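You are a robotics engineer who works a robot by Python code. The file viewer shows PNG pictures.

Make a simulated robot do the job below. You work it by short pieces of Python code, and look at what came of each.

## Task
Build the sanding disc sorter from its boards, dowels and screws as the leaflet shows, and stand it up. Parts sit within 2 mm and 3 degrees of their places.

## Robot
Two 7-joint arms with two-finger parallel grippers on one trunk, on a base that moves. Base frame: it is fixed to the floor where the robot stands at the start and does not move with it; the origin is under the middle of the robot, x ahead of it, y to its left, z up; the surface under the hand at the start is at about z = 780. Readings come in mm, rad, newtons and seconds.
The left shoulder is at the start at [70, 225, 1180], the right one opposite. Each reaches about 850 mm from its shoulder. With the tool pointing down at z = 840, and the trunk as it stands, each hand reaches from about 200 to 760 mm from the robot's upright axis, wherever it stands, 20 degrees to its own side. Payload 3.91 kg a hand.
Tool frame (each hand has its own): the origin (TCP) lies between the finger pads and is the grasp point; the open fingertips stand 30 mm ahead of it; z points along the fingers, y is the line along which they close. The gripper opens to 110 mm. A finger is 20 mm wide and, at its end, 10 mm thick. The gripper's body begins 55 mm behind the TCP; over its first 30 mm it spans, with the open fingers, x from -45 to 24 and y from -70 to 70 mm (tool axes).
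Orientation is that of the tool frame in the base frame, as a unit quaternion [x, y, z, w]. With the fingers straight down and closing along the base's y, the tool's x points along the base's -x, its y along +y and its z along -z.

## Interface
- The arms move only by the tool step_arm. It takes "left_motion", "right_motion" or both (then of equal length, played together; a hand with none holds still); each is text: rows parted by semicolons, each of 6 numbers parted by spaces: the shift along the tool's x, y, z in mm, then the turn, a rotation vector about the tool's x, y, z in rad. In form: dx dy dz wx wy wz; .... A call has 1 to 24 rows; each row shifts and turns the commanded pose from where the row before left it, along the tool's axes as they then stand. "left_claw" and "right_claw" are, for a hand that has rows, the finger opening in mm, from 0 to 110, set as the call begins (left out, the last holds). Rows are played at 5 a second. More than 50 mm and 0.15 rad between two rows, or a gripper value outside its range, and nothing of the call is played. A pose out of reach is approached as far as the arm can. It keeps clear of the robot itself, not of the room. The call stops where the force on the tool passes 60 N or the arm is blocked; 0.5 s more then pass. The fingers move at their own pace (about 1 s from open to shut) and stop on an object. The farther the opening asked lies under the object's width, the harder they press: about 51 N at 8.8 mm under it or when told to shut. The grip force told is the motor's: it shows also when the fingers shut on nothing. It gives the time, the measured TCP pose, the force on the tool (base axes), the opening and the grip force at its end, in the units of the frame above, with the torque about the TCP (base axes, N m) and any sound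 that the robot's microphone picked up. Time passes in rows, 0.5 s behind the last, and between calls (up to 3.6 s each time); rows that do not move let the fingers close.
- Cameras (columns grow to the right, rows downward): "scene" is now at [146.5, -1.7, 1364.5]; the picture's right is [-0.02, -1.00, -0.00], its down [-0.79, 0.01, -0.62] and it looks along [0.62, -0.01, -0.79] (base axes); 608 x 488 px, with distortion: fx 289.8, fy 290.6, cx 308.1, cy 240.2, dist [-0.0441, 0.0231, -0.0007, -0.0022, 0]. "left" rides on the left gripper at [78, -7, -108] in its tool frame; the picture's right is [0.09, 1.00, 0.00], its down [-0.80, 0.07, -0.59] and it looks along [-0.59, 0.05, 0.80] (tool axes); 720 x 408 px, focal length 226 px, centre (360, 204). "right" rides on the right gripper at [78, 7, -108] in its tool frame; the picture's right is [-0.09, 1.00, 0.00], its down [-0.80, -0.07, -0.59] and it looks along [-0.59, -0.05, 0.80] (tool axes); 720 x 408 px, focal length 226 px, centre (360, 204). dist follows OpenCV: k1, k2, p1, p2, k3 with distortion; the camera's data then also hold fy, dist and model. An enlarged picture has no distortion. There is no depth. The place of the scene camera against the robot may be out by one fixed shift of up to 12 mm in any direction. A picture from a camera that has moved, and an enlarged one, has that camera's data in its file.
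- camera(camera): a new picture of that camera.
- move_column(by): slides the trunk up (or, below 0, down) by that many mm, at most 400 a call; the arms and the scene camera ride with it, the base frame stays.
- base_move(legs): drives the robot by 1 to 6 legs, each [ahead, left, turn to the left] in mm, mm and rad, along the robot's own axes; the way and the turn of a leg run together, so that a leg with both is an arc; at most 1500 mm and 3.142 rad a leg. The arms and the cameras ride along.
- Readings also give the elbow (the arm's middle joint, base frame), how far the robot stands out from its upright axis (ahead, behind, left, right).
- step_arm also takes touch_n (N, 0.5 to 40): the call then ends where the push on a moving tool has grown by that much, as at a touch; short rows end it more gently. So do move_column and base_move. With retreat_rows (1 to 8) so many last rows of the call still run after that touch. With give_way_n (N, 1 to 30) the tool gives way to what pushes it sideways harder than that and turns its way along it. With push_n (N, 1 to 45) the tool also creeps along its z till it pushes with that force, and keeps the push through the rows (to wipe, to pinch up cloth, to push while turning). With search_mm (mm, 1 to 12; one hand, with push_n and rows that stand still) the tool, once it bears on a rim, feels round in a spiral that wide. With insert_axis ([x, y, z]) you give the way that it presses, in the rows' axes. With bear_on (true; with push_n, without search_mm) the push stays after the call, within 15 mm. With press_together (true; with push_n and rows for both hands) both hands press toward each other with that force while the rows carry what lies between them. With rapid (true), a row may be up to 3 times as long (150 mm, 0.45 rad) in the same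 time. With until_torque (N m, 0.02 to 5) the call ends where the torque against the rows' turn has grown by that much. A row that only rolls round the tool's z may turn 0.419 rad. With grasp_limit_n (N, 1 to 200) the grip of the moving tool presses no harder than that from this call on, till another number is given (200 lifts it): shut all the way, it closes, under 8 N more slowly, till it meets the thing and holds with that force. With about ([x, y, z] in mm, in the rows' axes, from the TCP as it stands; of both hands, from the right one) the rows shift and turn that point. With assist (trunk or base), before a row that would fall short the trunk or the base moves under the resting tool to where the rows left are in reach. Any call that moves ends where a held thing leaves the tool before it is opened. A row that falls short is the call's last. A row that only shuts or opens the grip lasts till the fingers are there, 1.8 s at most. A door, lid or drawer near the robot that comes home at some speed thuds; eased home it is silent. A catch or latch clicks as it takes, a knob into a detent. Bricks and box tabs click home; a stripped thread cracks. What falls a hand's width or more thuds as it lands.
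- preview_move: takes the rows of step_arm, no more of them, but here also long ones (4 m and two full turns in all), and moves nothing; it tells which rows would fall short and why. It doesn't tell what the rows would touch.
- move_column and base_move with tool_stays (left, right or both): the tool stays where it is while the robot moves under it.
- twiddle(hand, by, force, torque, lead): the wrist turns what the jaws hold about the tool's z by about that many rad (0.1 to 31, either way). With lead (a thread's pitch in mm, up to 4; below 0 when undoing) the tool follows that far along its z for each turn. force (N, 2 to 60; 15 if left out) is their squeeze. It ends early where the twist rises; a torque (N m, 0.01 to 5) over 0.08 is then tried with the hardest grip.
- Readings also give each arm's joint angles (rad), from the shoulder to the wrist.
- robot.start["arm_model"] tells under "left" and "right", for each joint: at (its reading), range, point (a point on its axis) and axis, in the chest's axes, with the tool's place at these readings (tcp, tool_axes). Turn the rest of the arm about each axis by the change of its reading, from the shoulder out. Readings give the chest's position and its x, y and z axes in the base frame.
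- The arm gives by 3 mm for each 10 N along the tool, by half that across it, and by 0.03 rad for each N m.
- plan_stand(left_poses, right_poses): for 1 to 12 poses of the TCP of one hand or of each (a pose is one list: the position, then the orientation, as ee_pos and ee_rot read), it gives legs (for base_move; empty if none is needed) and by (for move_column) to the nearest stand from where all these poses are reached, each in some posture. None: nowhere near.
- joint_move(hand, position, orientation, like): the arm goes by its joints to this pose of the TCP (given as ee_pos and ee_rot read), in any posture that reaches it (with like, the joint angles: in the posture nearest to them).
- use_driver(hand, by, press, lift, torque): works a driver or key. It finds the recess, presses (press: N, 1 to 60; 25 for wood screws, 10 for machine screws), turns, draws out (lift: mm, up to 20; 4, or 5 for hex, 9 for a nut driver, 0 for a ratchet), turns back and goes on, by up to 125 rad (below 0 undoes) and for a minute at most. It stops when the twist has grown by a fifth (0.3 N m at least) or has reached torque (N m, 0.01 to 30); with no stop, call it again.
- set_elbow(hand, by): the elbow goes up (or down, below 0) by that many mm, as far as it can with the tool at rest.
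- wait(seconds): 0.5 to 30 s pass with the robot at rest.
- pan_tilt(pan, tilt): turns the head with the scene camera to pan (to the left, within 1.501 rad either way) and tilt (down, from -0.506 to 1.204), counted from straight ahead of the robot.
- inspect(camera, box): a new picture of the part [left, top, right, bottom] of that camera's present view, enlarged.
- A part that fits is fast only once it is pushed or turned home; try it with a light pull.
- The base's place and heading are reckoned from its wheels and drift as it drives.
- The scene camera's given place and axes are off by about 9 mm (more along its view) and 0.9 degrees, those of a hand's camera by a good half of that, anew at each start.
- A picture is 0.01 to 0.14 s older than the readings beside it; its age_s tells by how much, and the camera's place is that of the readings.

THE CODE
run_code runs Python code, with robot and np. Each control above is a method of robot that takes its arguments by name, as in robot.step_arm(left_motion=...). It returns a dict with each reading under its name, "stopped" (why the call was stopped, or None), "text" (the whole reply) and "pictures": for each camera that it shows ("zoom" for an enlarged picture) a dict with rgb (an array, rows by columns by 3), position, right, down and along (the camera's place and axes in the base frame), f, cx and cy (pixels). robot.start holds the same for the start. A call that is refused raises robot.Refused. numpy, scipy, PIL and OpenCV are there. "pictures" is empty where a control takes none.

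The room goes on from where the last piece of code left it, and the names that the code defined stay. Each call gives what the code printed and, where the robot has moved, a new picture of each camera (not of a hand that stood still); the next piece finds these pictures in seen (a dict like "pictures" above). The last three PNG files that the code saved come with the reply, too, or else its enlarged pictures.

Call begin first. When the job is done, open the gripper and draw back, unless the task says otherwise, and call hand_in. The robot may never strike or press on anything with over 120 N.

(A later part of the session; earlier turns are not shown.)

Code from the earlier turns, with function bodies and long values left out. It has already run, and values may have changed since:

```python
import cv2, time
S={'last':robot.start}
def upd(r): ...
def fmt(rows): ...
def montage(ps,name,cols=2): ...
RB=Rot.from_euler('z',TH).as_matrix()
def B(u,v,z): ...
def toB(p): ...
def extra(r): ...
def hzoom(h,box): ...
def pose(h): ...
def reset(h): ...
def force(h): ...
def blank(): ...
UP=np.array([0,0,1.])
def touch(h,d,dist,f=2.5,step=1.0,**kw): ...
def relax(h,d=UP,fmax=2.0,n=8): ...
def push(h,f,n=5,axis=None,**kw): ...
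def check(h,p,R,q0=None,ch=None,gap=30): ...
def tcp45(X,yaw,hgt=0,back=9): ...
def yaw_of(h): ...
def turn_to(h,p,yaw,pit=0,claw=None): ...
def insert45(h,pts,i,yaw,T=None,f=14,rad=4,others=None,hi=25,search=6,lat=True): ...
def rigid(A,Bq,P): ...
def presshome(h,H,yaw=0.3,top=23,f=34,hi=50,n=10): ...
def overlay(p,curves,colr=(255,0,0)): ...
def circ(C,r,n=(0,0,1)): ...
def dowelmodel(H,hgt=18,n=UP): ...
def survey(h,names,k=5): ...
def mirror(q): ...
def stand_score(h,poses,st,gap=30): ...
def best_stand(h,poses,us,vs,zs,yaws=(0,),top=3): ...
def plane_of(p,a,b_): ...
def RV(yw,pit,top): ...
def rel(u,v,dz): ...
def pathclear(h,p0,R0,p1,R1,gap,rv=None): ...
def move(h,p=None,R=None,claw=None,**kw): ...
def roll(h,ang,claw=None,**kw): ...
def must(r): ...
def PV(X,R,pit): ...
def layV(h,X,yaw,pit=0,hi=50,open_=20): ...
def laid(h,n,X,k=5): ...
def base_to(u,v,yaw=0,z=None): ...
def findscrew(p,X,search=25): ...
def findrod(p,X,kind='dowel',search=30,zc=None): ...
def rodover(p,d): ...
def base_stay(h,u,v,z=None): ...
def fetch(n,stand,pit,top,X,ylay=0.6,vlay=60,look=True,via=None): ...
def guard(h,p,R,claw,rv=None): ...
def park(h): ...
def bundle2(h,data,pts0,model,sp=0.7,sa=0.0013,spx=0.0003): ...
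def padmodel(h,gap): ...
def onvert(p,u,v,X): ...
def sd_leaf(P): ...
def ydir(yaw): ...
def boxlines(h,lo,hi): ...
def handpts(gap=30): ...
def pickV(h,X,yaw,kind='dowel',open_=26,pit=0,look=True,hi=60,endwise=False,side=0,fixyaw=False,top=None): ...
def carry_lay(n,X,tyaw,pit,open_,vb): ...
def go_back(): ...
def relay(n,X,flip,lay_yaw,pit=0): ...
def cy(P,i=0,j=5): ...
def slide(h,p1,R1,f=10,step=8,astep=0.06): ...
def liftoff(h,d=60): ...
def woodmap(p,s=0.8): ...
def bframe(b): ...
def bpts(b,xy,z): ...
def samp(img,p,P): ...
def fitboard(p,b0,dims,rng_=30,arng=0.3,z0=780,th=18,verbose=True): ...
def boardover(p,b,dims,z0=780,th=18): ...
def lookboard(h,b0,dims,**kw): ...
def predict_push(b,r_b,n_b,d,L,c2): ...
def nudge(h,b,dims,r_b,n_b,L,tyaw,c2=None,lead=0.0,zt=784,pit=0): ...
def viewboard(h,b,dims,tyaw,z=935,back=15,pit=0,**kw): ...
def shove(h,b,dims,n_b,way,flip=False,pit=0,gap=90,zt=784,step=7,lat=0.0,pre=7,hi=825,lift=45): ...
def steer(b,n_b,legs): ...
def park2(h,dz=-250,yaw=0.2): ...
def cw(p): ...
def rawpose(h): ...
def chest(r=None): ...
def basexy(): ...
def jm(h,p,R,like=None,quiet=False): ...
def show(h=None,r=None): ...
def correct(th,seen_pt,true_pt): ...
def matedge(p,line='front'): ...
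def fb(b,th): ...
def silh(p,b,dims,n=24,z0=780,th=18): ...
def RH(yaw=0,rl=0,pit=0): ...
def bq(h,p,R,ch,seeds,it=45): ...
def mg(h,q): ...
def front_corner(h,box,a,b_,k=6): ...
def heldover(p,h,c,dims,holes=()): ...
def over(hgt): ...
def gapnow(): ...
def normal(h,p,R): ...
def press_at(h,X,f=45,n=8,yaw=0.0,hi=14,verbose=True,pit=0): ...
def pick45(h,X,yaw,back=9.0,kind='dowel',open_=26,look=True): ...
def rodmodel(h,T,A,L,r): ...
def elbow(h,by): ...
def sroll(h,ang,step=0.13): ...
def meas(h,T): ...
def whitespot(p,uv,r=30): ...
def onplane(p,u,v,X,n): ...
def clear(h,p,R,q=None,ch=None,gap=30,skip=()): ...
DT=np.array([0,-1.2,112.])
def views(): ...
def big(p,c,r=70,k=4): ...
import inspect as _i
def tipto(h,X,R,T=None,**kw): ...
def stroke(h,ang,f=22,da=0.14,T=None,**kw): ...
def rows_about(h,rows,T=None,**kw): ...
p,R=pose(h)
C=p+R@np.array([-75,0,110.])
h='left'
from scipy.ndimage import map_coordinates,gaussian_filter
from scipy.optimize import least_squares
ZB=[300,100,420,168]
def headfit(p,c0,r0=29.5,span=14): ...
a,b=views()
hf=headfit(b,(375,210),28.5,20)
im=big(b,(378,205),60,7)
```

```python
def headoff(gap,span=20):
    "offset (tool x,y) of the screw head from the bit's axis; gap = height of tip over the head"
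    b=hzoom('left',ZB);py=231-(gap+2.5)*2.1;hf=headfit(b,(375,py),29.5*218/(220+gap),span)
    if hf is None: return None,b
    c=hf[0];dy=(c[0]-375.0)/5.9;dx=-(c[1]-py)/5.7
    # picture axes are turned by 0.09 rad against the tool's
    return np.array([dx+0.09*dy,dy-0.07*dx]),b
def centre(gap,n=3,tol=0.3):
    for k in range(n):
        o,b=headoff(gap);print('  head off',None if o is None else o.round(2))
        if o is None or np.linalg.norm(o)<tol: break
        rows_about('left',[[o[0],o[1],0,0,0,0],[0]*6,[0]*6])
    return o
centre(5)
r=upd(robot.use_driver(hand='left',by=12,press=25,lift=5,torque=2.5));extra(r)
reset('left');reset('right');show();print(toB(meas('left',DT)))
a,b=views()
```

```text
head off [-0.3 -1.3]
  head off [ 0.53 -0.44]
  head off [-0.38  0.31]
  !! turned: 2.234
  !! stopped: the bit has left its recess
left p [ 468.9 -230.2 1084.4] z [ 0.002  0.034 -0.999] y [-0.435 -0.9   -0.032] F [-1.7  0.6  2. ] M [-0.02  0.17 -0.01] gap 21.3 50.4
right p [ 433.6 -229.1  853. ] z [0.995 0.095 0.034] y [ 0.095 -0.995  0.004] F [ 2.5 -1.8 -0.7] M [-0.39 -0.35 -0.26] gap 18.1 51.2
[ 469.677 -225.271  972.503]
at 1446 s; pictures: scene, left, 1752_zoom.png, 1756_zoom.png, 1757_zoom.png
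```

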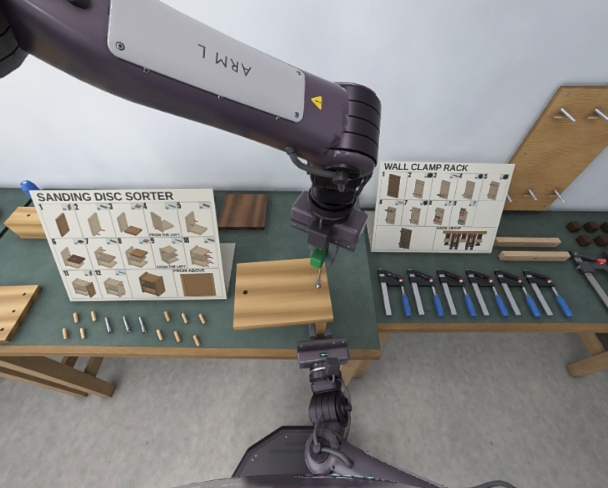

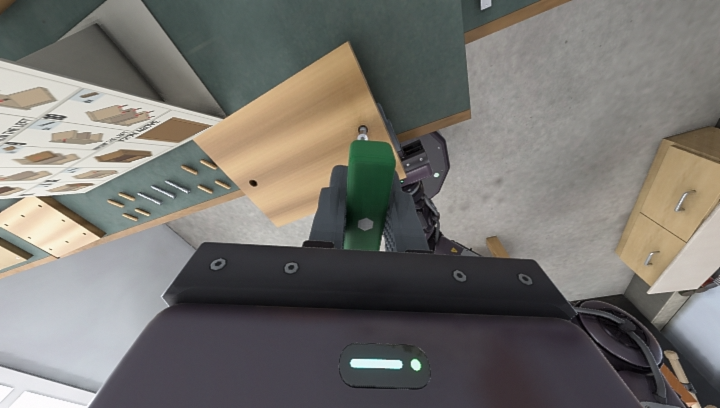

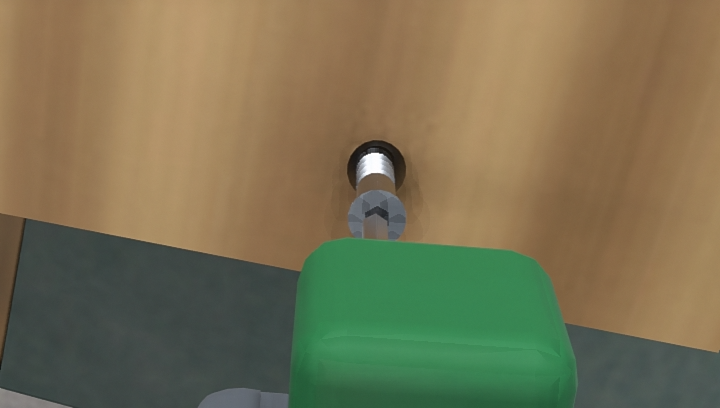

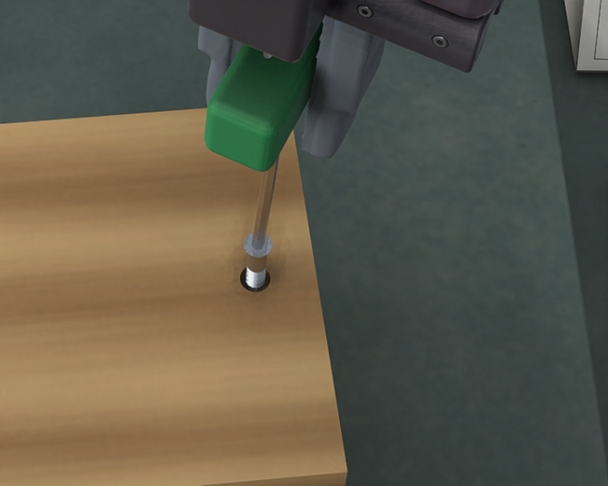

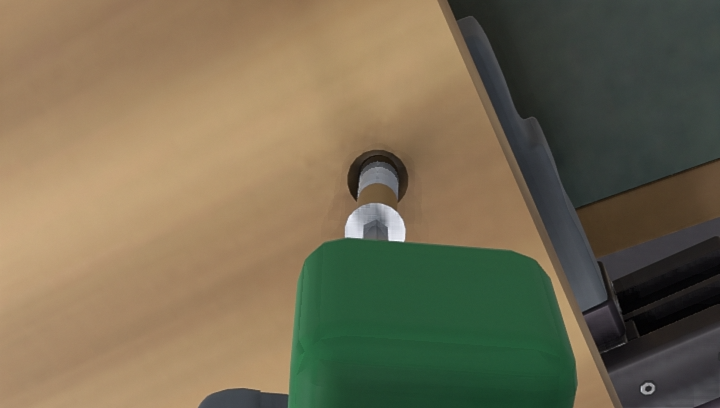

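```python
def upright(h='left'):
    p,R=rawpose(h);ax=np.cross(R[:,2],-UP);rv=R.T@ax
    if np.linalg.norm(rv)>0.008: rows_about(h,[[0,0,0,*(rv/2)]]*2+[[0]*6])
def q7(h='left'): return S['last'][h+'_joint angles'][6]
def mz(h='left'): return S['last'][h+'_moment'][2]
def tipz(): return meas('left',DT)[2]
DR={'turned':0.0}
def turn(ang,f=22,da=0.14,ut=None):
    R0=rawpose('left')[1];q0=q7();kw={} if ut is None else {'until_torque':ut}
    r=stroke('left',ang,f,da,**kw);DR['zin']=tipz()
    print('turn',round(ang,2),'tip',toB(meas('left',DT)).round(1),'F',force('left').round(1),'Mz',round(mz(),2),'gap',r['left_finger_gap'],'q7',q7(),'| right',toB(rawpose('right')[0]).round(1),force('right').round(1),r['stopped'])
    return r
def back(k,gap=4):
    fz=max(0,force('left')[2]);un=fz*0.34;tw=max(0,mz())*0.045
    rows_about('left',[[0,0,-un/3,0,0,-tw/3]]*3+[[0,0,-(2.7+gap)/3,0,0,0]]*3+[[0]*6]*2)
    if abs(force('left')[2])>3 or tipz()-DR['zin']<4.3:
        rows_about('left',[[0,0,-2,0,0,0]]+[[0]*6]*2)
        if abs(force('left')[2])>3: raise Exception('bit does not come out')
    n=int(np.ceil(k*np.pi/3/0.145));rows_about('left',[[0,0,0,0,0,-k*np.pi/3/n]]*n+[[0]*6]);upright()
def setin(verbose=False):
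    for attempt in range(3):
        gap=tipz()-DR['zin']-2.7
        for k in range(3):
            o,b=headoff(gap)
            if o is None: raise Exception('no head')
            if verbose: print('  gap',round(gap,1),'off',o.round(2))
            if np.linalg.norm(o)<0.35: break
            if k<2: rows_about('left',[[0.85*o[0],0.85*o[1],0,0,0,0],[0]*6,[0]*6])
        DR['pic']=b
        r=touch('left',-UP,gap+5,f=3,step=0.6);reset('left');d=tipz()-DR['zin']
        if d>1.6:
            for w in (0.12,-0.24,0.12):
                stroke('left',w,6,0.04);d=tipz()-DR['zin']
                if d<1.3: break
        print('  set in: over last depth',round(d,1),'off',o.round(2),'Mz',round(mz(),2))
        if d<1.6: return True
        rows_about('left',[[0,0,-2,0,0,0]]*3+[[0]*6]*2)
    raise Exception('bit does not enter')
upright();push('left',15,n=3);turn(1.9)
for c in range(2):
    back(4);setin(True);turn(4*np.pi/3)
a,b=views()
montage([big(a,(255,245),60,5),big(b,(378,205),60,5),big(DR['pic'],(378,205),60,5)],'m.png',3);blank()
```

```text
turn 1.9 tip [ 468.  -228.   969.3] F [-5.2 -0.1 18.8] Mz 0.08 gap 21.3 q7 -1.997 | right [ 433.5 -228.7  852.9] [ 3.9 -2.1 -3.3] None
  gap 3.5 off [ 0.96 -4.21]
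  gap 3.5 off [ 0.84 -0.1 ]
  gap 3.5 off [-0.37 -0.18]
  set in: over last depth 1.5 off [-0.37 -0.18] Mz 0.25
turn 4.19 tip [ 467.8 -227.3  967.8] F [ 0.3 -1.8 20.8] Mz 0.41 gap 21.3 q7 -1.939 | right [ 433.1 -228.8  852.7] [  0.4   2.2 -13.1] None
  gap 4.2 off [-1.25  1.15]
  gap 4.2 off [-0.33  0.05]
  set in: over last depth 0.9 off [-0.33  0.05] Mz 0.17
turn 4.19 tip [ 468.5 -226.7  964.9] F [-1.8 -0.6 22.4] Mz 0.43 gap 21.3 q7 -1.95 | right [ 432.7 -230.4  854.5] [  2.4   1.8 -14.2] None
at 1493 s; pictures: scene, right, left, m.png, n.png
```

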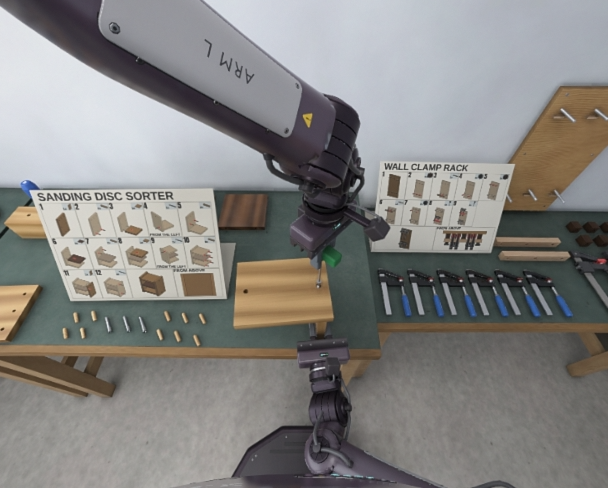

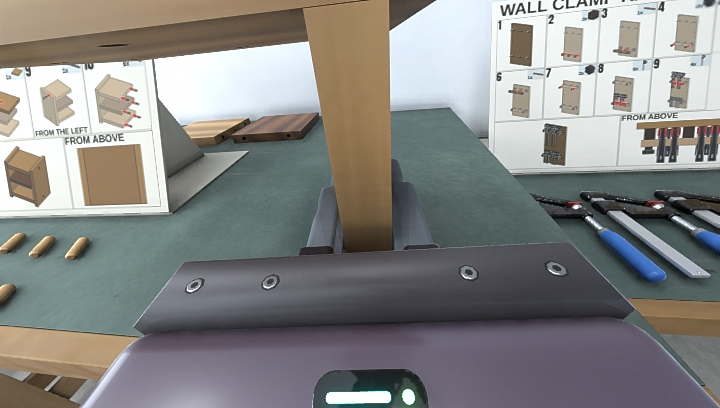

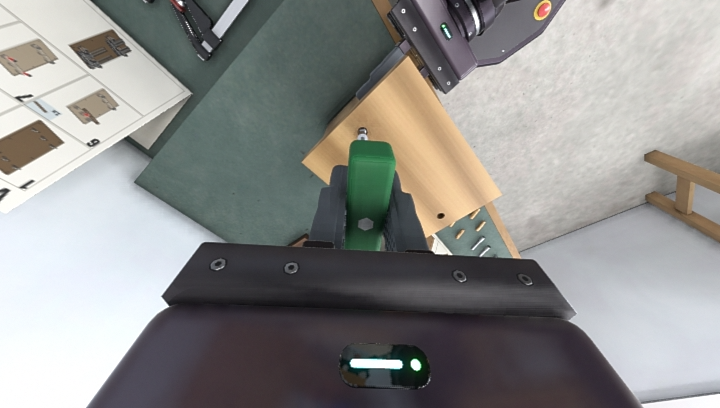

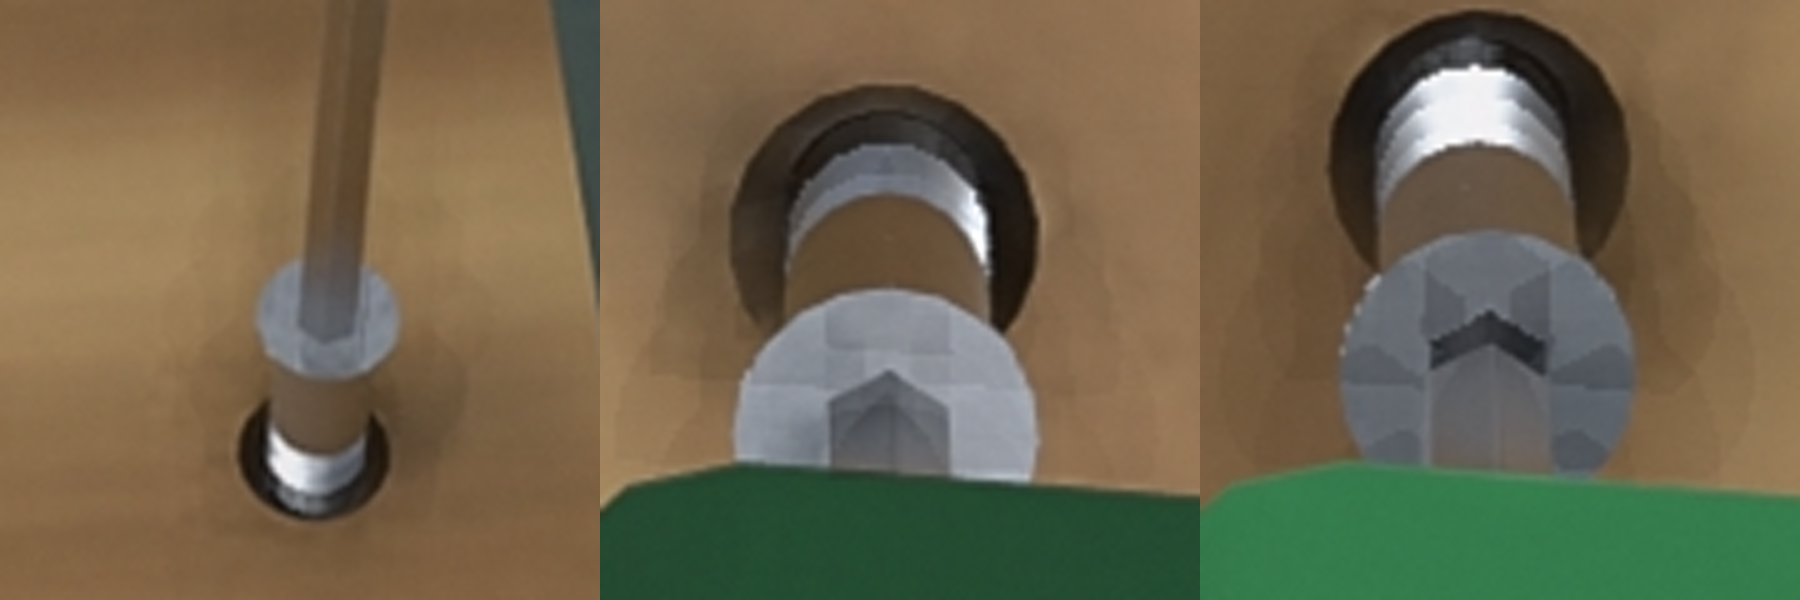

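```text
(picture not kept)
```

```python
for c in range(7):
    back(4);setin();r=turn(4*np.pi/3,ut=1.2)
    if r['stopped']: break
show();a,b=views()
montage([big(a,(255,260),60,5),big(b,(378,205),60,5),big(DR['pic'],(378,205),60,5)],'m.png',3);blank()
```

```text
set in: over last depth 1.6 off [0.22 0.15] Mz 0.11
turn 4.19 tip [ 469.5 -227.   965. ] F [-0.6 -1.4 19.8] Mz 0.53 gap 21.3 q7 -1.908 | right [ 433.5 -229.   854.7] [  1.9   1.9 -13.8] None
  set in: over last depth -0.3 off [ 0.02 -0.26] Mz 0.27
turn 4.19 tip [ 470.6 -228.   962.2] F [-2.1 -2.1 22.9] Mz 0.57 gap 21.3 q7 -1.868 | right [ 432.5 -230.3  855. ] [  2.9   3.4 -14.4] None
  set in: over last depth 2.2 off [-0.9   0.27] Mz 0.02
  set in: over last depth 1.5 off [-0.64 -0.11] Mz 0.01
turn 4.19 tip [ 470.5 -229.5  961.7] F [-2.1 -1.3 20.5] Mz 0.66 gap 21.3 q7 -1.824 | right [ 432.9 -229.9  857.4] [  2.4   3.2 -13.9] None
  set in: over last depth 0.7 off [-0.22 -0.15] Mz 0.31
turn 4.19 tip [ 470.2 -231.   960.1] F [-2.6 -0.9 21.4] Mz 0.71 gap 21.3 q7 -1.789 | right [ 432.1 -230.9  856. ] [  3.1   3.2 -11.5] None
  set in: over last depth 1.5 off [-1.04  0.48] Mz 0.03
turn 4.19 tip [ 473.  -230.3  959.4] F [-1.7 -0.5 20.2] Mz 0.72 gap 21.3 q7 -1.782 | right [ 432.6 -231.4  857.9] [  2.8   1.8 -14.7] None
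  set in: over last depth 1.8 off [0.15 0.72] Mz 0.06
  set in: over last depth 1.3 off [0.01 0.17] Mz 0.71
turn 4.19 tip [ 470.7 -231.   958.4] F [-1.7 -0.8 22.8] Mz 0.86 gap 21.3 q7 -1.852 | right [ 431.3 -230.6  859.2] [  1.5   3.7 -14.2] None
  set in: over last depth 1.3 off [-0.17 -0.05] Mz 0.85
turn 4.19 tip [ 473.7 -229.9  956.1] F [-2.4 -1.8 22.3] Mz 0.88 gap 21.3 q7 -1.92 | right [ 432.3 -231.7  859. ] [  1.7   3.2 -13.7] None
left p [ 473.6 -228.4 1068.1] z [-0.008 -0.007 -1.   ] y [-0.732  0.682  0.001] F [-2.4 -1.8 22.3] M [-0.09  0.56  0.88] gap 21.3 51.2
right p [ 432.3 -231.7  859. ] z [ 0.993  0.115 -0.019] y [ 0.115 -0.993 -0.025] F [  1.7   3.2 -13.7] M [-0.31 -0.57 -0.56] gap 18.1 51.2
at 1655 s; pictures: scene, right, left, m.png, n.png
```

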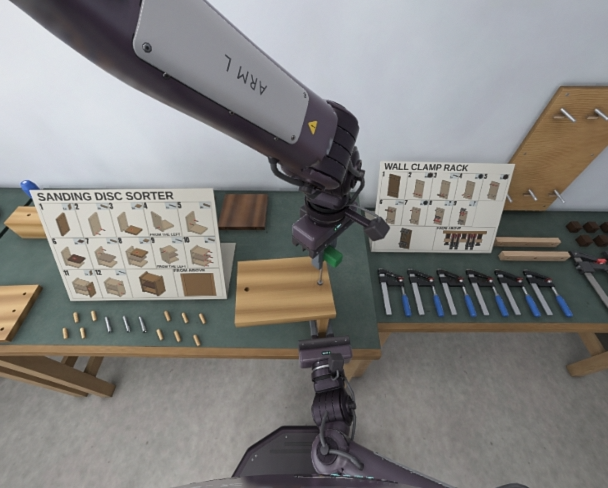

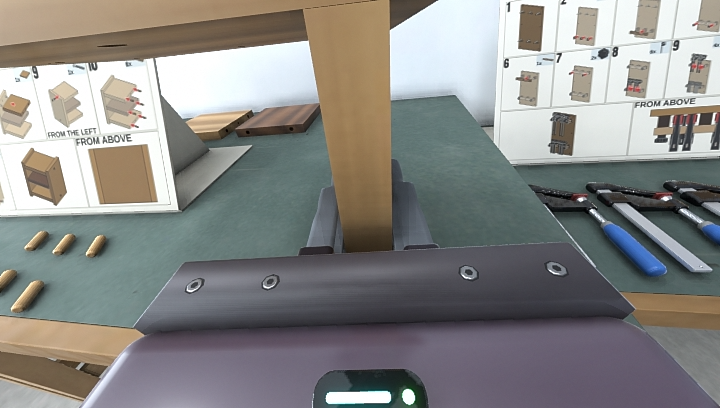

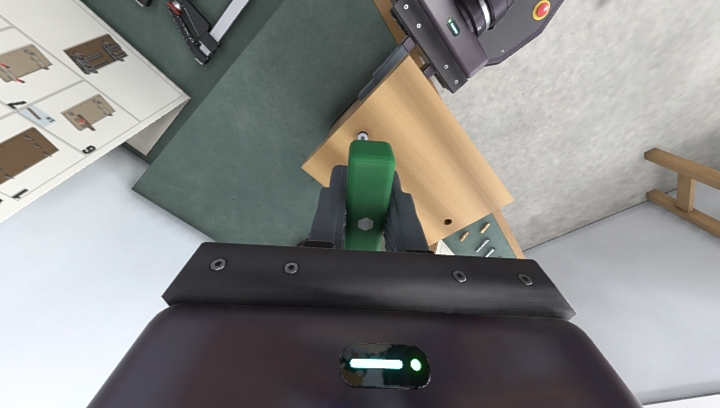

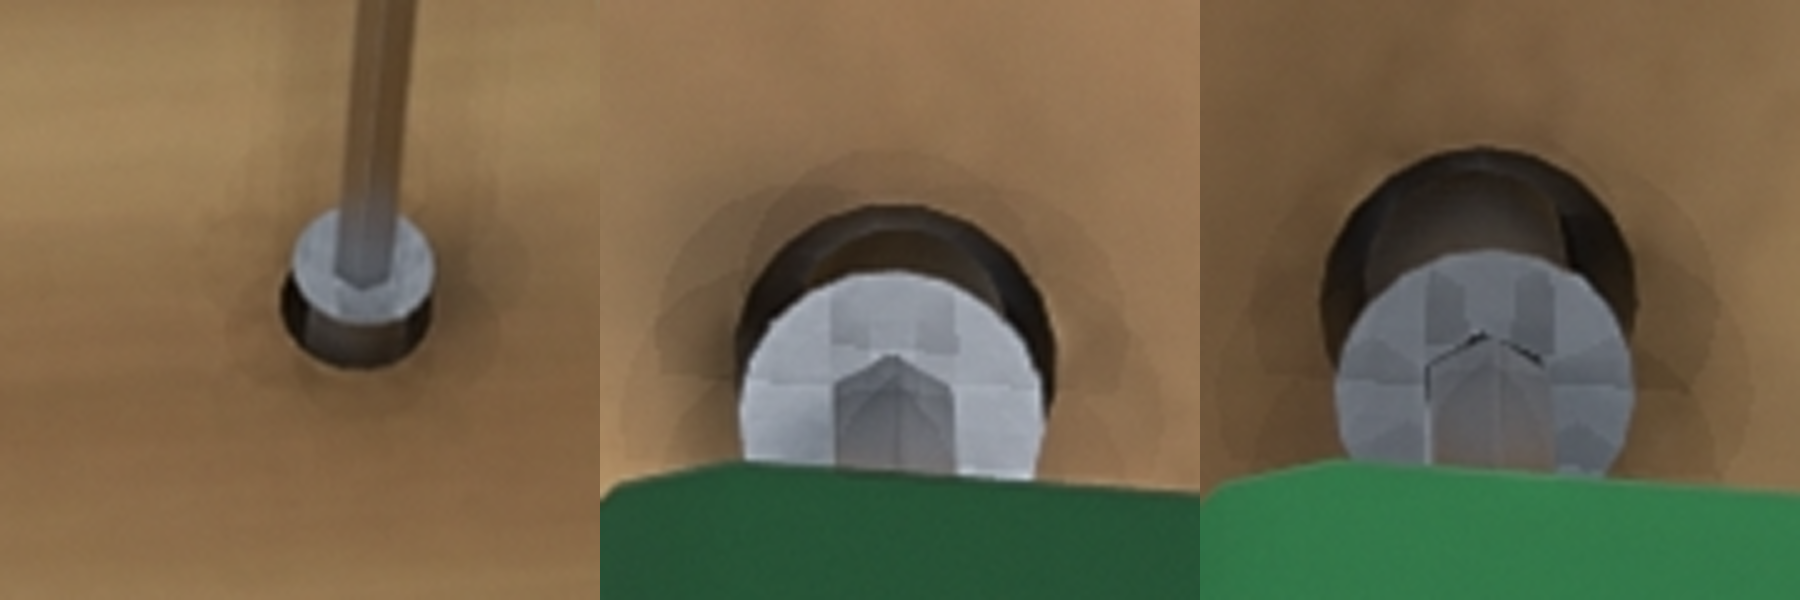

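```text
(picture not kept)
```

```python
TG={'c':np.array([375.,231.])}
def calib():
    b=hzoom('left',ZB);hf=headfit(b,TG['c'],30,6)
    if hf is not None and hf[2]>15 and np.linalg.norm(hf[0]-TG['c'])<6: TG['c']=hf[0]
    return hf
def headoff(gap,span=22):
    b=hzoom('left',ZB);py=TG['c'][1]-(gap+2.7)*2.1;px=TG['c'][0];hf=headfit(b,(px,py),30*218/(220+gap),span)
    if hf is None: return None,b
    c=hf[0];dy=(c[0]-px)/5.9;dx=-(c[1]-py)/5.7
    return np.array([dx+0.09*dy,dy-0.07*dx]),b
print(calib())
back(4,gap=7);show()
reset('right');RR0=RH(0.095,0,-0.040);print((RB.T@RR0)[:,2])
move('right',B(433.5,-229,853.5),RR0,contact=True,n=5,tail=2)
reset('right');reset('left');show()
a,b=views()
```

```text
(array([375.658, 228.022]), np.float64(31.15781483213396), 34, 0.30097567184800056)
left p [ 474.4 -227.6 1076.4] z [ 0.  0. -1.] y [0.953 0.304 0.   ] F [ 0.1  0.1 -1.2] M [0.   0.05 0.01] gap 21.3 51.2
right p [ 431.5 -232.2  860.3] z [ 0.991  0.131 -0.034] y [ 0.13  -0.991 -0.028] F [-0.8 -1.  -2.5] M [-0.35 -0.1  -0.01] gap 18.1 51.5
[0.995 0.095 0.04 ]
right p [ 433.3 -227.7  853.7] z [0.995 0.095 0.037] y [ 0.095 -0.995  0.001] F [-0.3 -1.1 -5.9] M [-0.29  0.18 -0.01] gap 18.1 50.8
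left p [ 474.5 -227.7 1076.4] z [ 0.002 -0.001 -1.   ] y [0.953 0.304 0.001] F [ 0.6 -0.8 -0.9] M [ 0.02 -0.01 -0.04] gap 21.3 50.9
right p [ 433.3 -227.7  853.7] z [0.995 0.095 0.037] y [ 0.095 -0.995  0.001] F [-0.3 -1.1 -5.9] M [-0.29  0.18 -0.01] gap 18.1 50.8
at 1666 s; pictures: scene, right, left, 1892_zoom.png, 1899_zoom.png, 1900_zoom.png
```

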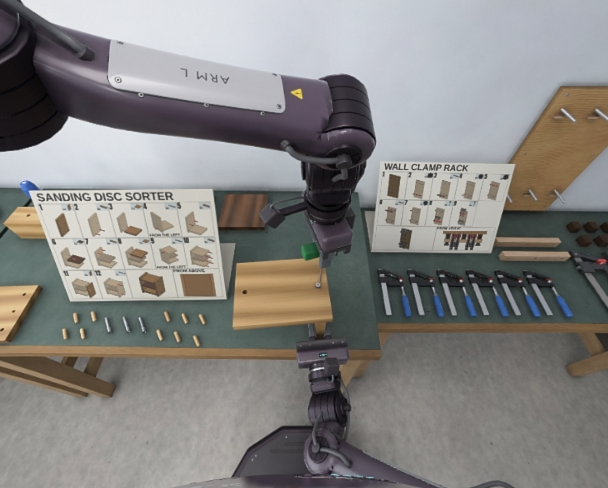

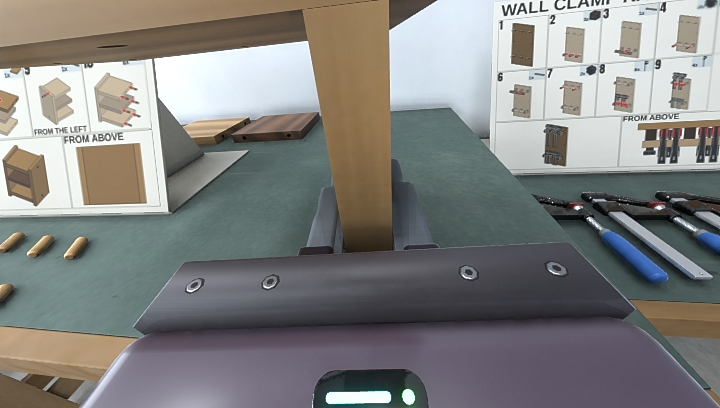

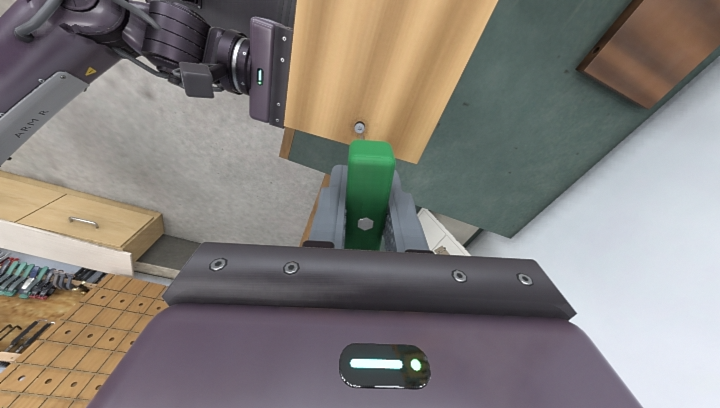

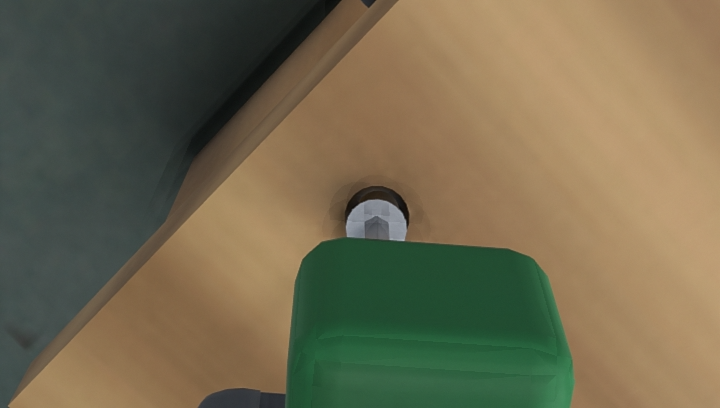

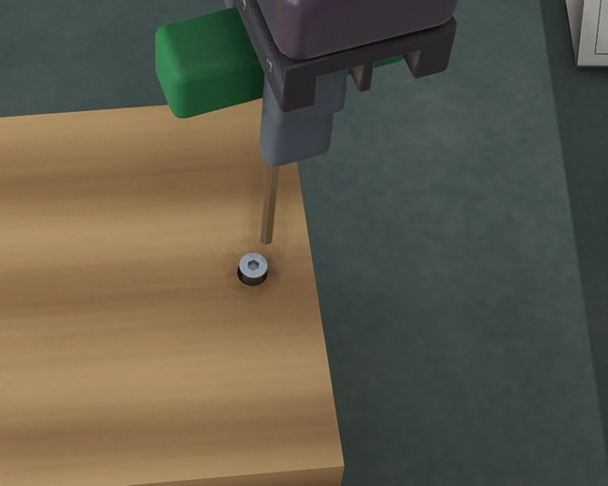

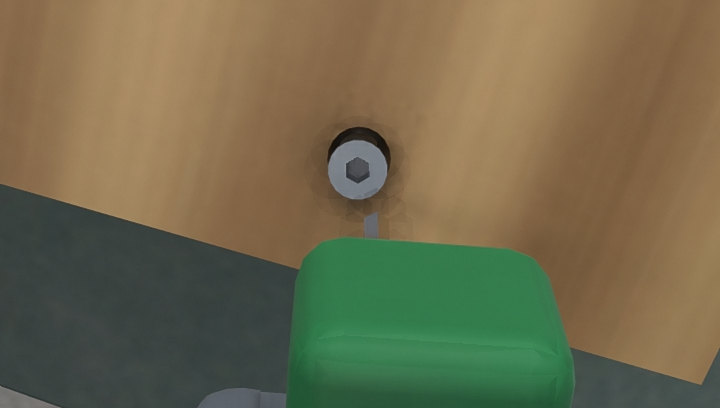

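```python
def rest(fz=5,n=8):
    for k in range(n):
        F=force('right');M=toB(S['last']['right_moment'])
        W=F[2]+6.7   # what the bench bears
        # lever of the bench's push ahead of the TCP
        lev=(6.7*35-M[1]*1000)/max(W,1e-3) if W>3 else None
        print('   F',F.round(1),'M',M.round(2),'lever',None if lev is None else round(lev))
        if abs(F[2]-fz)<2.5 and lev is not None and -15<lev<85: break
        R=rawpose('right')[1];dz=np.clip((F[2]-fz)*0.15,-1.5,1.5);dp=0 if lev is None or -15<lev<85 else (0.007 if lev>35 else -0.007)
        rows_about('right',[[*(R.T@UP*dz),*(R.T@np.cross(R[:,2],UP)*dp)],[0]*6,[0]*6],T=np.array([-75,0,35.]))
    show('right')
rest()
show('left')
```

```text
F [-0.3 -1.1 -5.9] M [-0.29  0.18 -0.01] lever None
   F [ 0.3 -1.8 -1.3] M [-0.36 -0.26 -0.23] lever 92
   F [ 0.1 -5.5  7.3] M [-0.62  0.75  0.2 ] lever -37
   F [-1.  -2.8  3.5] M [-0.48 -0.67 -0.43] lever 89
   F [-1.8 -4.3  4.9] M [-0.47 -0.62 -0.34] lever 74
right p [ 433.5 -227.8  853.5] z [0.995 0.091 0.048] y [ 0.091 -0.996  0.002] F [-1.8 -4.3  4.9] M [-0.47 -0.62 -0.34] gap 18.1 50.6
left p [ 474.1 -227.9 1076.5] z [ 0.002 -0.001 -1.   ] y [0.953 0.304 0.001] F [-0.3  0.  -0.1] M [-0.02  0.02 -0.01] gap 21.3 51.2
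at 1669 s; pictures: scene
```

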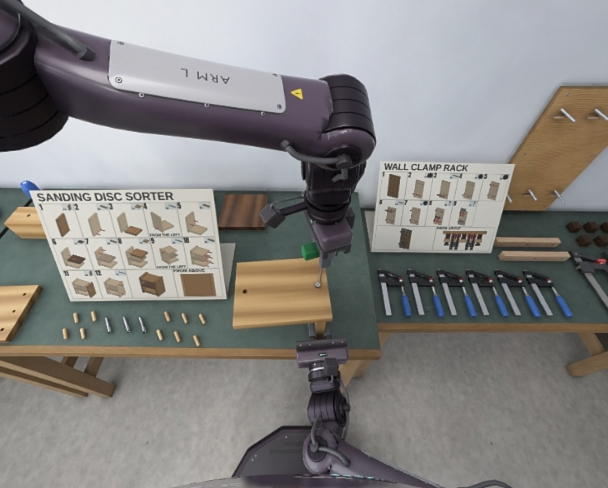

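```python
DR['zin']=952.0
rows_about('left',[[2.8,-1.6,2.5,0,0,0]]*2+[[0]*6]*2)
for c in range(2):
    setin(True);r=turn(4*np.pi/3,ut=1.4);print(calib())
    if r['stopped']: break
    if c==0: back(4);rest()
show();a,b=views()
montage([big(a,(255,270),60,5),big(b,(378,205),60,5),big(DR['pic'],(378,205),60,5)],'m.png',3);blank()
```

```text
gap 4.9 off [ 0.02 -0.12]
  set in: over last depth -0.1 off [ 0.02 -0.12] Mz 0.18
turn 4.19 tip [ 469.7 -226.4  950.3] F [-2.8 -2.1 21.4] Mz 0.96 gap 21.3 q7 -1.89 | right [ 432.9 -227.5  853.5] [ -1.    3.1 -10.7] None
(array([375.545, 229.19 ]), np.float64(31.146496055503377), 33, 0.20175416108561706)
   F [ 0.7 -0.1 -3.8] M [-0.22 -0.28  0.11] lever None
   F [-0.7 -0.1 -1.8] M [-0.19 -0.38  0.09] lever 126
   F [-4.2 -1.   6.2] M [-0.34 -0.73 -0.09] lever 74
right p [ 433.8 -229.3  853.2] z [0.994 0.09  0.059] y [ 0.09  -0.996 -0.001] F [-4.2 -1.   6.2] M [-0.34 -0.73 -0.09] gap 18.1 51.2
  gap 2.8 off [-0.9  -0.54]
  gap 2.8 off [-0.19 -0.53]
  gap 2.8 off [0.13 0.78]
  set in: over last depth -0.1 off [0.13 0.78] Mz 0.34
turn 4.19 tip [ 467.  -226.9  947.7] F [-2.1 -1.  19.7] Mz 1.05 gap 21.3 q7 -1.864 | right [ 432.9 -228.7  853. ] [  0.3   3.5 -14.9] None
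(array([374.481, 228.531]), np.float64(31.473178124573188), 34, 0.339394803805547)
left p [ 466.8 -224.9 1059.7] z [-0.007 -0.011 -1.   ] y [-0.793  0.609 -0.001] F [-2.1 -1.  19.7] M [-0.14  0.14  1.05] gap 21.3 51.2
right p [ 432.9 -228.7  853. ] z [0.996 0.067 0.057] y [ 0.067 -0.998  0.002] F [  0.3   3.5 -14.9] M [-0.16 -0.23 -0.78] gap 18.1 50.9
at 1708 s; pictures: scene, left, m.png, n.png
```

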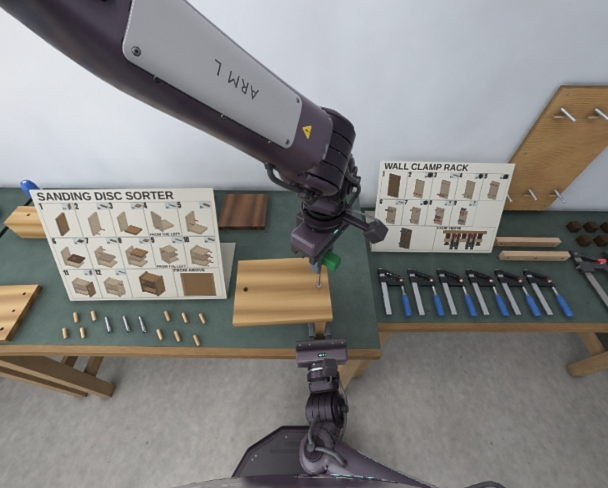

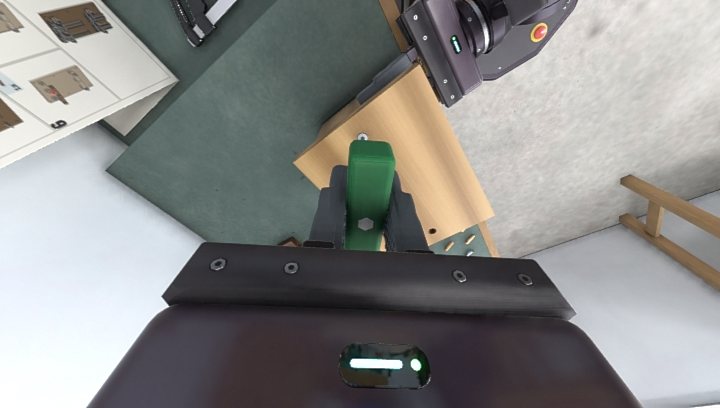

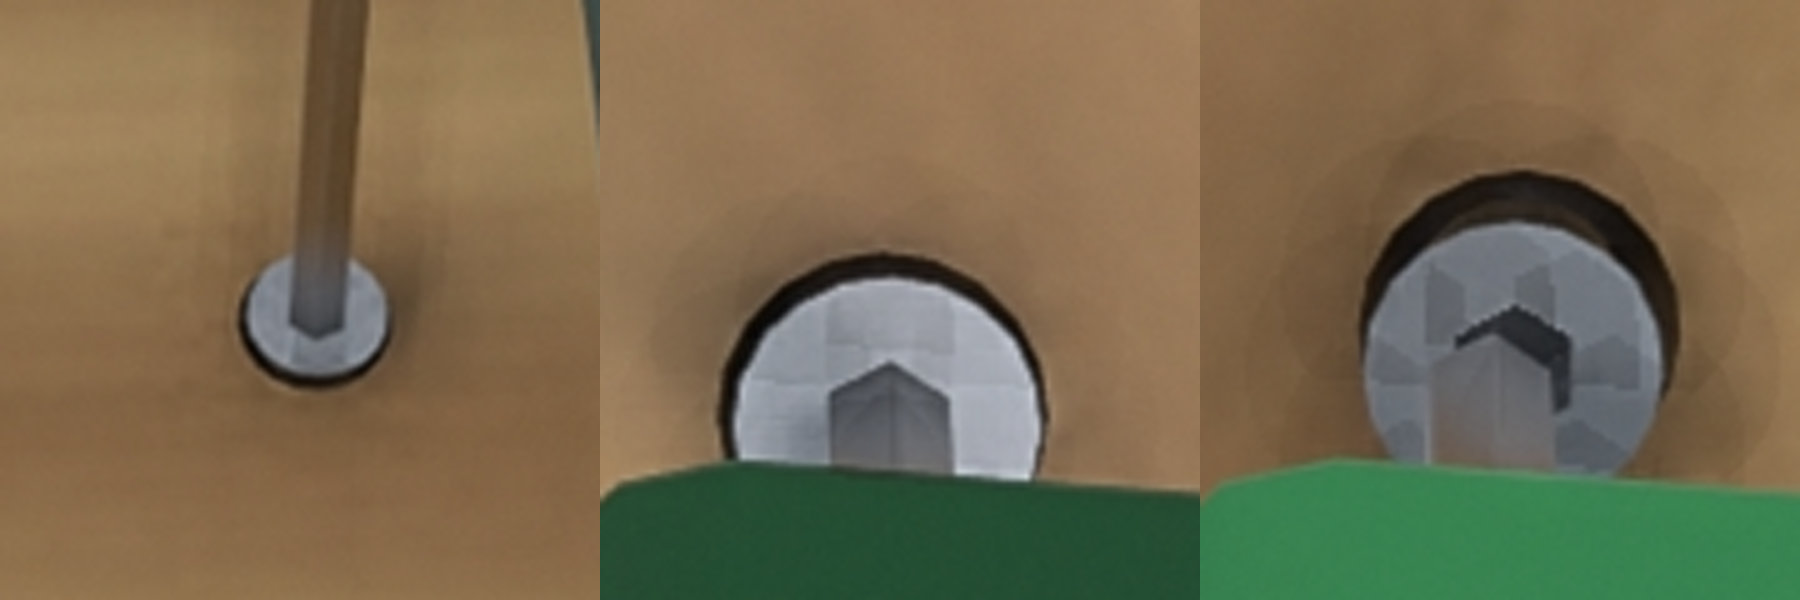

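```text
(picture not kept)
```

```python
def seat(run,rise=0.4,tot=4.0,d=0.25):
    a=0
    while a<tot:
        r=stroke('left',d,22,0.05);a+=d;m=mz();DR['zin']=tipz()
        print('  ',round(a,2),'Mz',round(m,2),'gap',r['left_finger_gap'],'z',round(tipz(),1),'Mz right',r['right_moment'][2],r['stopped'])
        if r['stopped'] or m>run+rise: return True
        if m>run+0.12: d=0.1
    return False
back(4);rest(3);setin(True)
print(seat(1.08,0.4,3.0))
show();a,b=views()
montage([big(a,(255,270),60,5),big(b,(378,205),60,5),big(DR['pic'],(378,205),60,5)],'m.png',3);blank()
```

```text
F [-0.3  0.9 -3.4] M [-0.24 -0.16  0.05] lever 119
   F [-1.   0.6 -2.7] M [-0.25 -0.2   0.01] lever 108
   F [ 1.8 -1.1 -0.9] M [-0.17 -0.44  0.04] lever 116
   F [-0.9 -2.1  8.4] M [-0.35  0.81  0.12] lever -38
   F [ 1.7 -4.5  6.7] M [-0.62  0.67  0.16] lever -32
   F [ 0.7 -3.1  0.8] M [-0.41 -0.41 -0.28] lever 86
   F [ 1.3 -1.2 -1.4] M [-0.36 -0.52 -0.26] lever 142
   F [-2.6 -3.1  8.8] M [-0.46  0.81  0.18] lever -37
right p [ 433.6 -228.9  853.4] z [0.994 0.083 0.076] y [ 0.082 -0.997  0.008] F [-1.1 -3.  -0.2] M [-0.39 -0.37 -0.24] gap 18.1 50.5
  gap 2.9 off [ 0.79 -0.14]
  gap 2.9 off [0.12 0.33]
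  gap 2.9 off [-0.01 -0.03]
  set in: over last depth 0.6 off [-0.01 -0.03] Mz 0.22
   0.25 Mz 0.86 gap 21.3 z 948.4 Mz right -0.73 None
   0.5 Mz 1.06 gap 21.3 z 948.4 Mz right -0.69 None
   0.75 Mz 1.05 gap 21.3 z 947.4 Mz right -0.72 None
   1.0 Mz 1.09 gap 21.3 z 947.3 Mz right -0.68 None
   1.25 Mz 1.02 gap 21.3 z 946.7 Mz right -0.76 None
   1.5 Mz 1.09 gap 21.3 z 947.8 Mz right -0.74 None
   1.75 Mz 1.07 gap 21.3 z 947.0 Mz right -0.75 None
   2.0 Mz 1.02 gap 21.3 z 946.8 Mz right -0.75 None
   2.25 Mz 1.1 gap 21.3 z 946.7 Mz right -0.76 None
   2.5 Mz 1.07 gap 21.3 z 946.3 Mz right -0.82 None
   2.75 Mz 1.09 gap 21.3 z 946.2 Mz right -0.76 None
   3.0 Mz 1.08 gap 21.3 z 946.1 Mz right -0.73 None
False
left p [ 466.7 -225.9 1058.1] z [ 0.004 -0.01  -1.   ] y [-0.832 -0.554  0.002] F [-0.6 -2.2 18.8] M [-0.27  0.15  1.08] gap 21.3 50.9
right p [ 432.6 -228.   852.4] z [0.995 0.073 0.074] y [ 0.072 -0.997  0.006] F [ -0.1   4.5 -11.8] M [-0.21 -0.56 -0.73] gap 18.1 51.4
at 1746 s; pictures: scene, right, left, m.png, n.png
```

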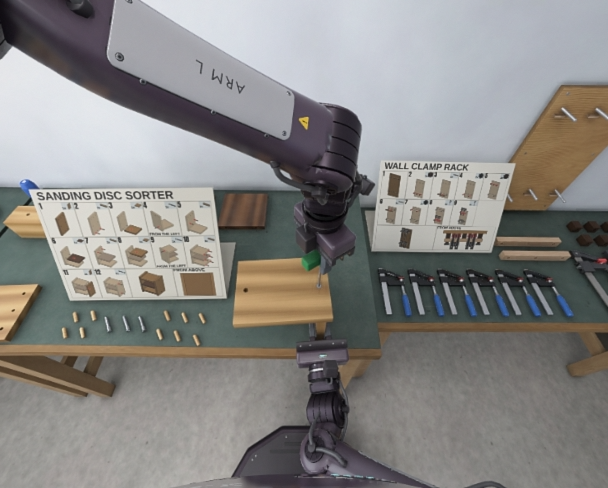

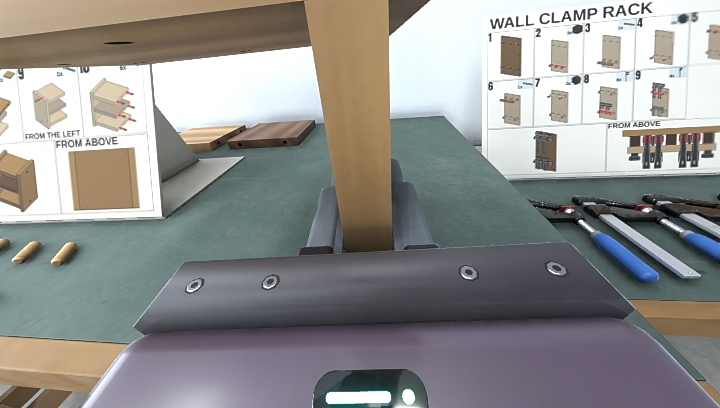

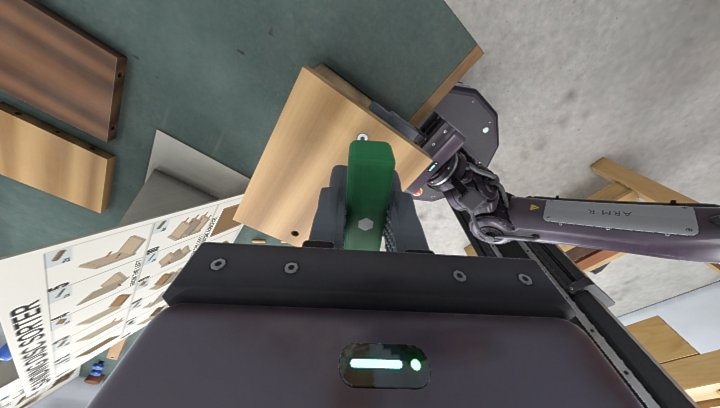

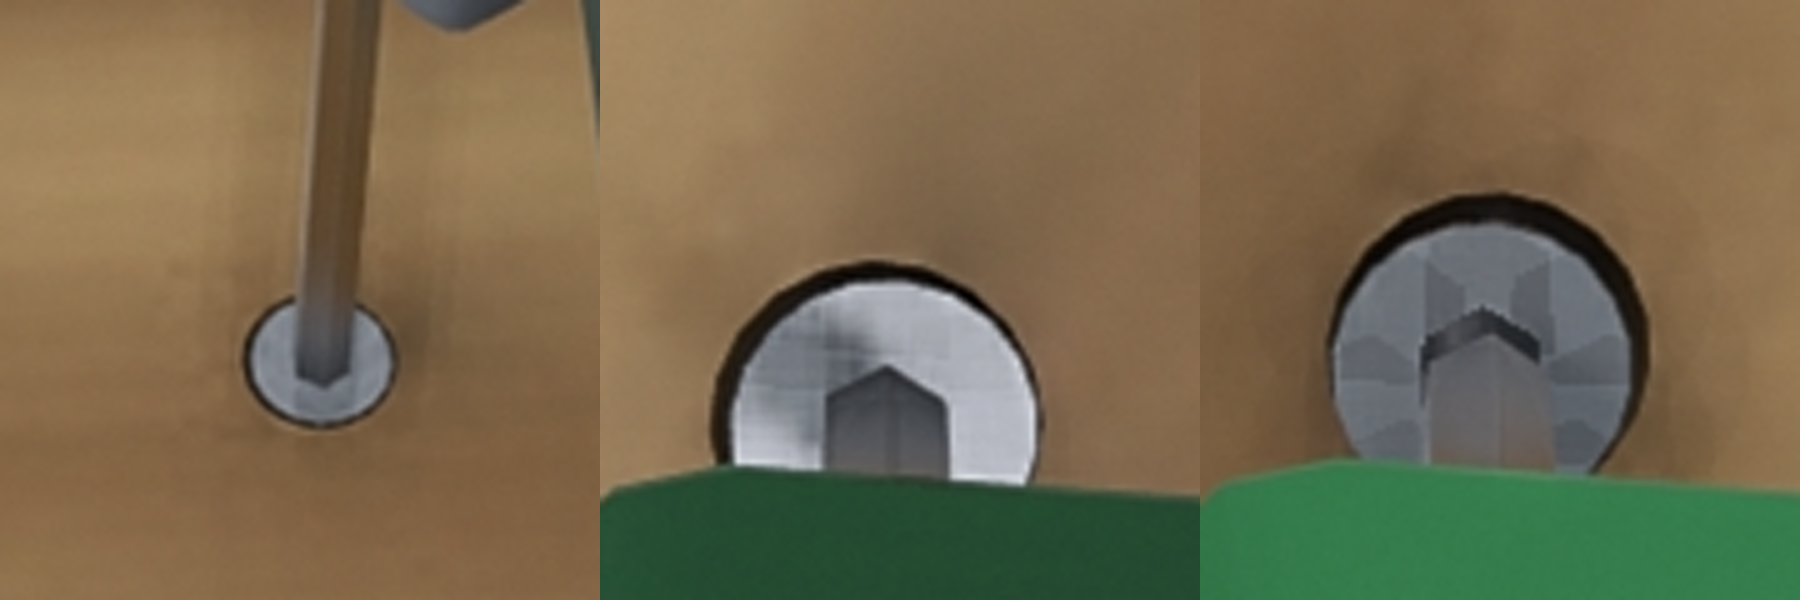

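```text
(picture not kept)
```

```python
print(seat(1.08,0.4,1.4,0.2),q7())
a,b=views()
montage([big(a,(255,270),60,5),big(b,(378,205),60,5)],'m.png',3);blank()
```

```text
0.2 Mz 1.1 gap 21.3 z 946.3 Mz right -0.91 None
   0.4 Mz 1.02 gap 21.3 z 946.3 Mz right -0.78 None
   0.6 Mz 1.07 gap 21.3 z 947.1 Mz right -0.79 None
   0.8 Mz 1.1 gap 21.3 z 945.2 Mz right -0.84 None
   1.0 Mz 1.1 gap 21.3 z 945.6 Mz right -0.76 None
   1.2 Mz 1.3 gap 21.3 z 946.7 Mz right -0.94 None
   1.3 Mz 1.56 gap 21.3 z 946.6 Mz right -1.14 None
True -1.89
at 1754 s; pictures: scene, left, m.png, n.png
```

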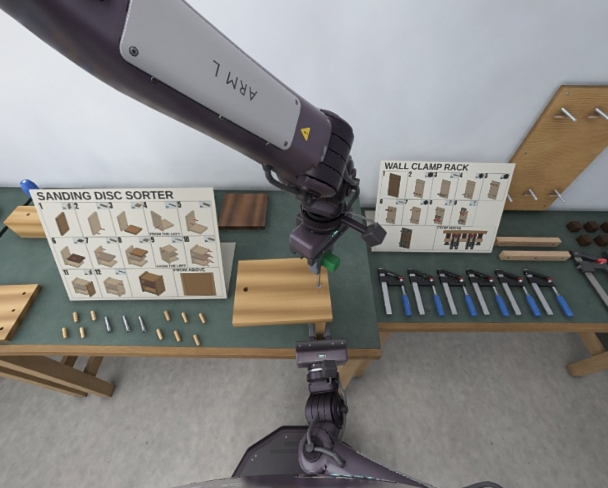

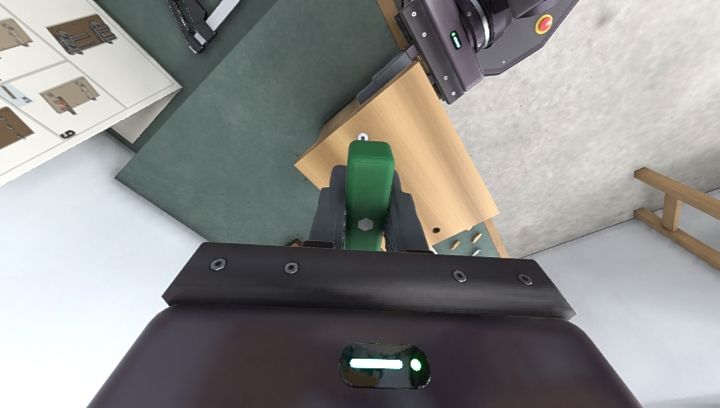

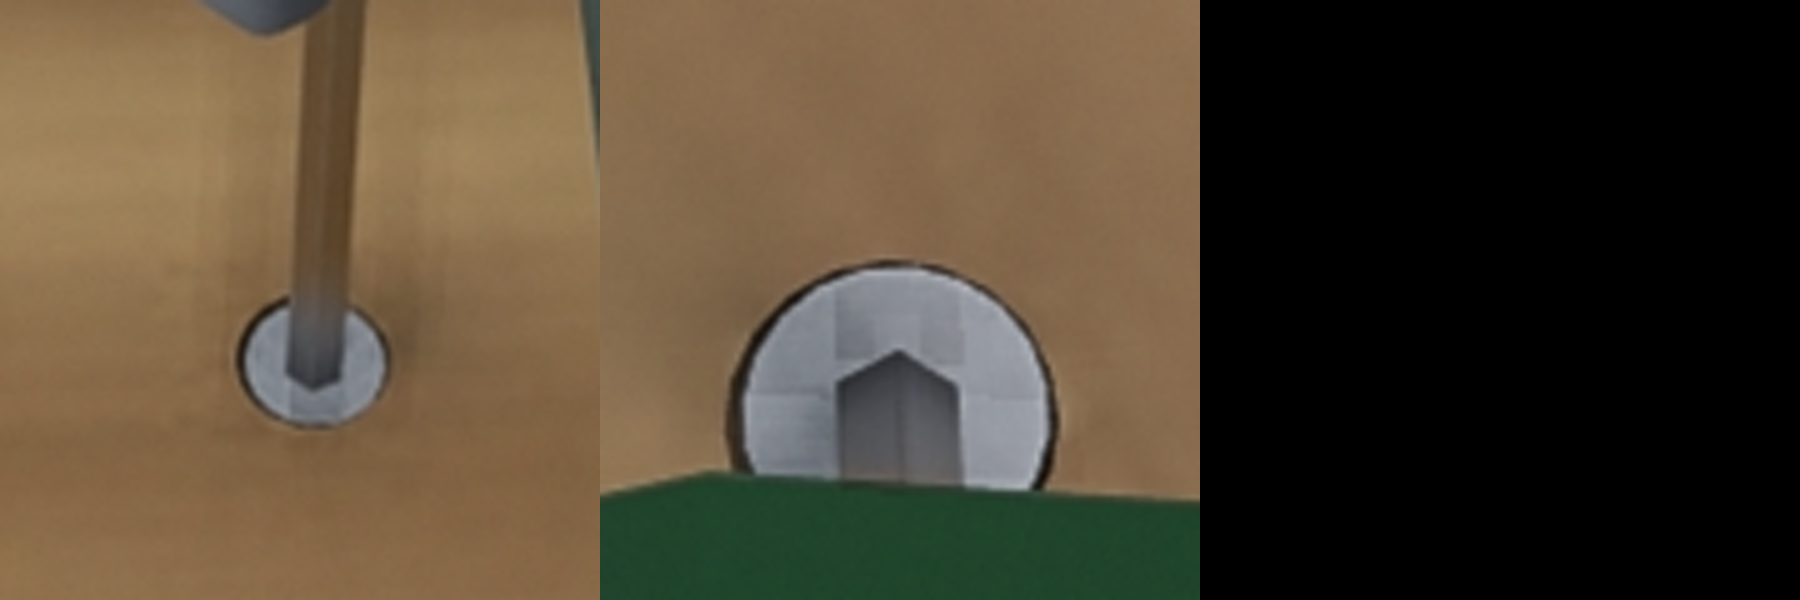

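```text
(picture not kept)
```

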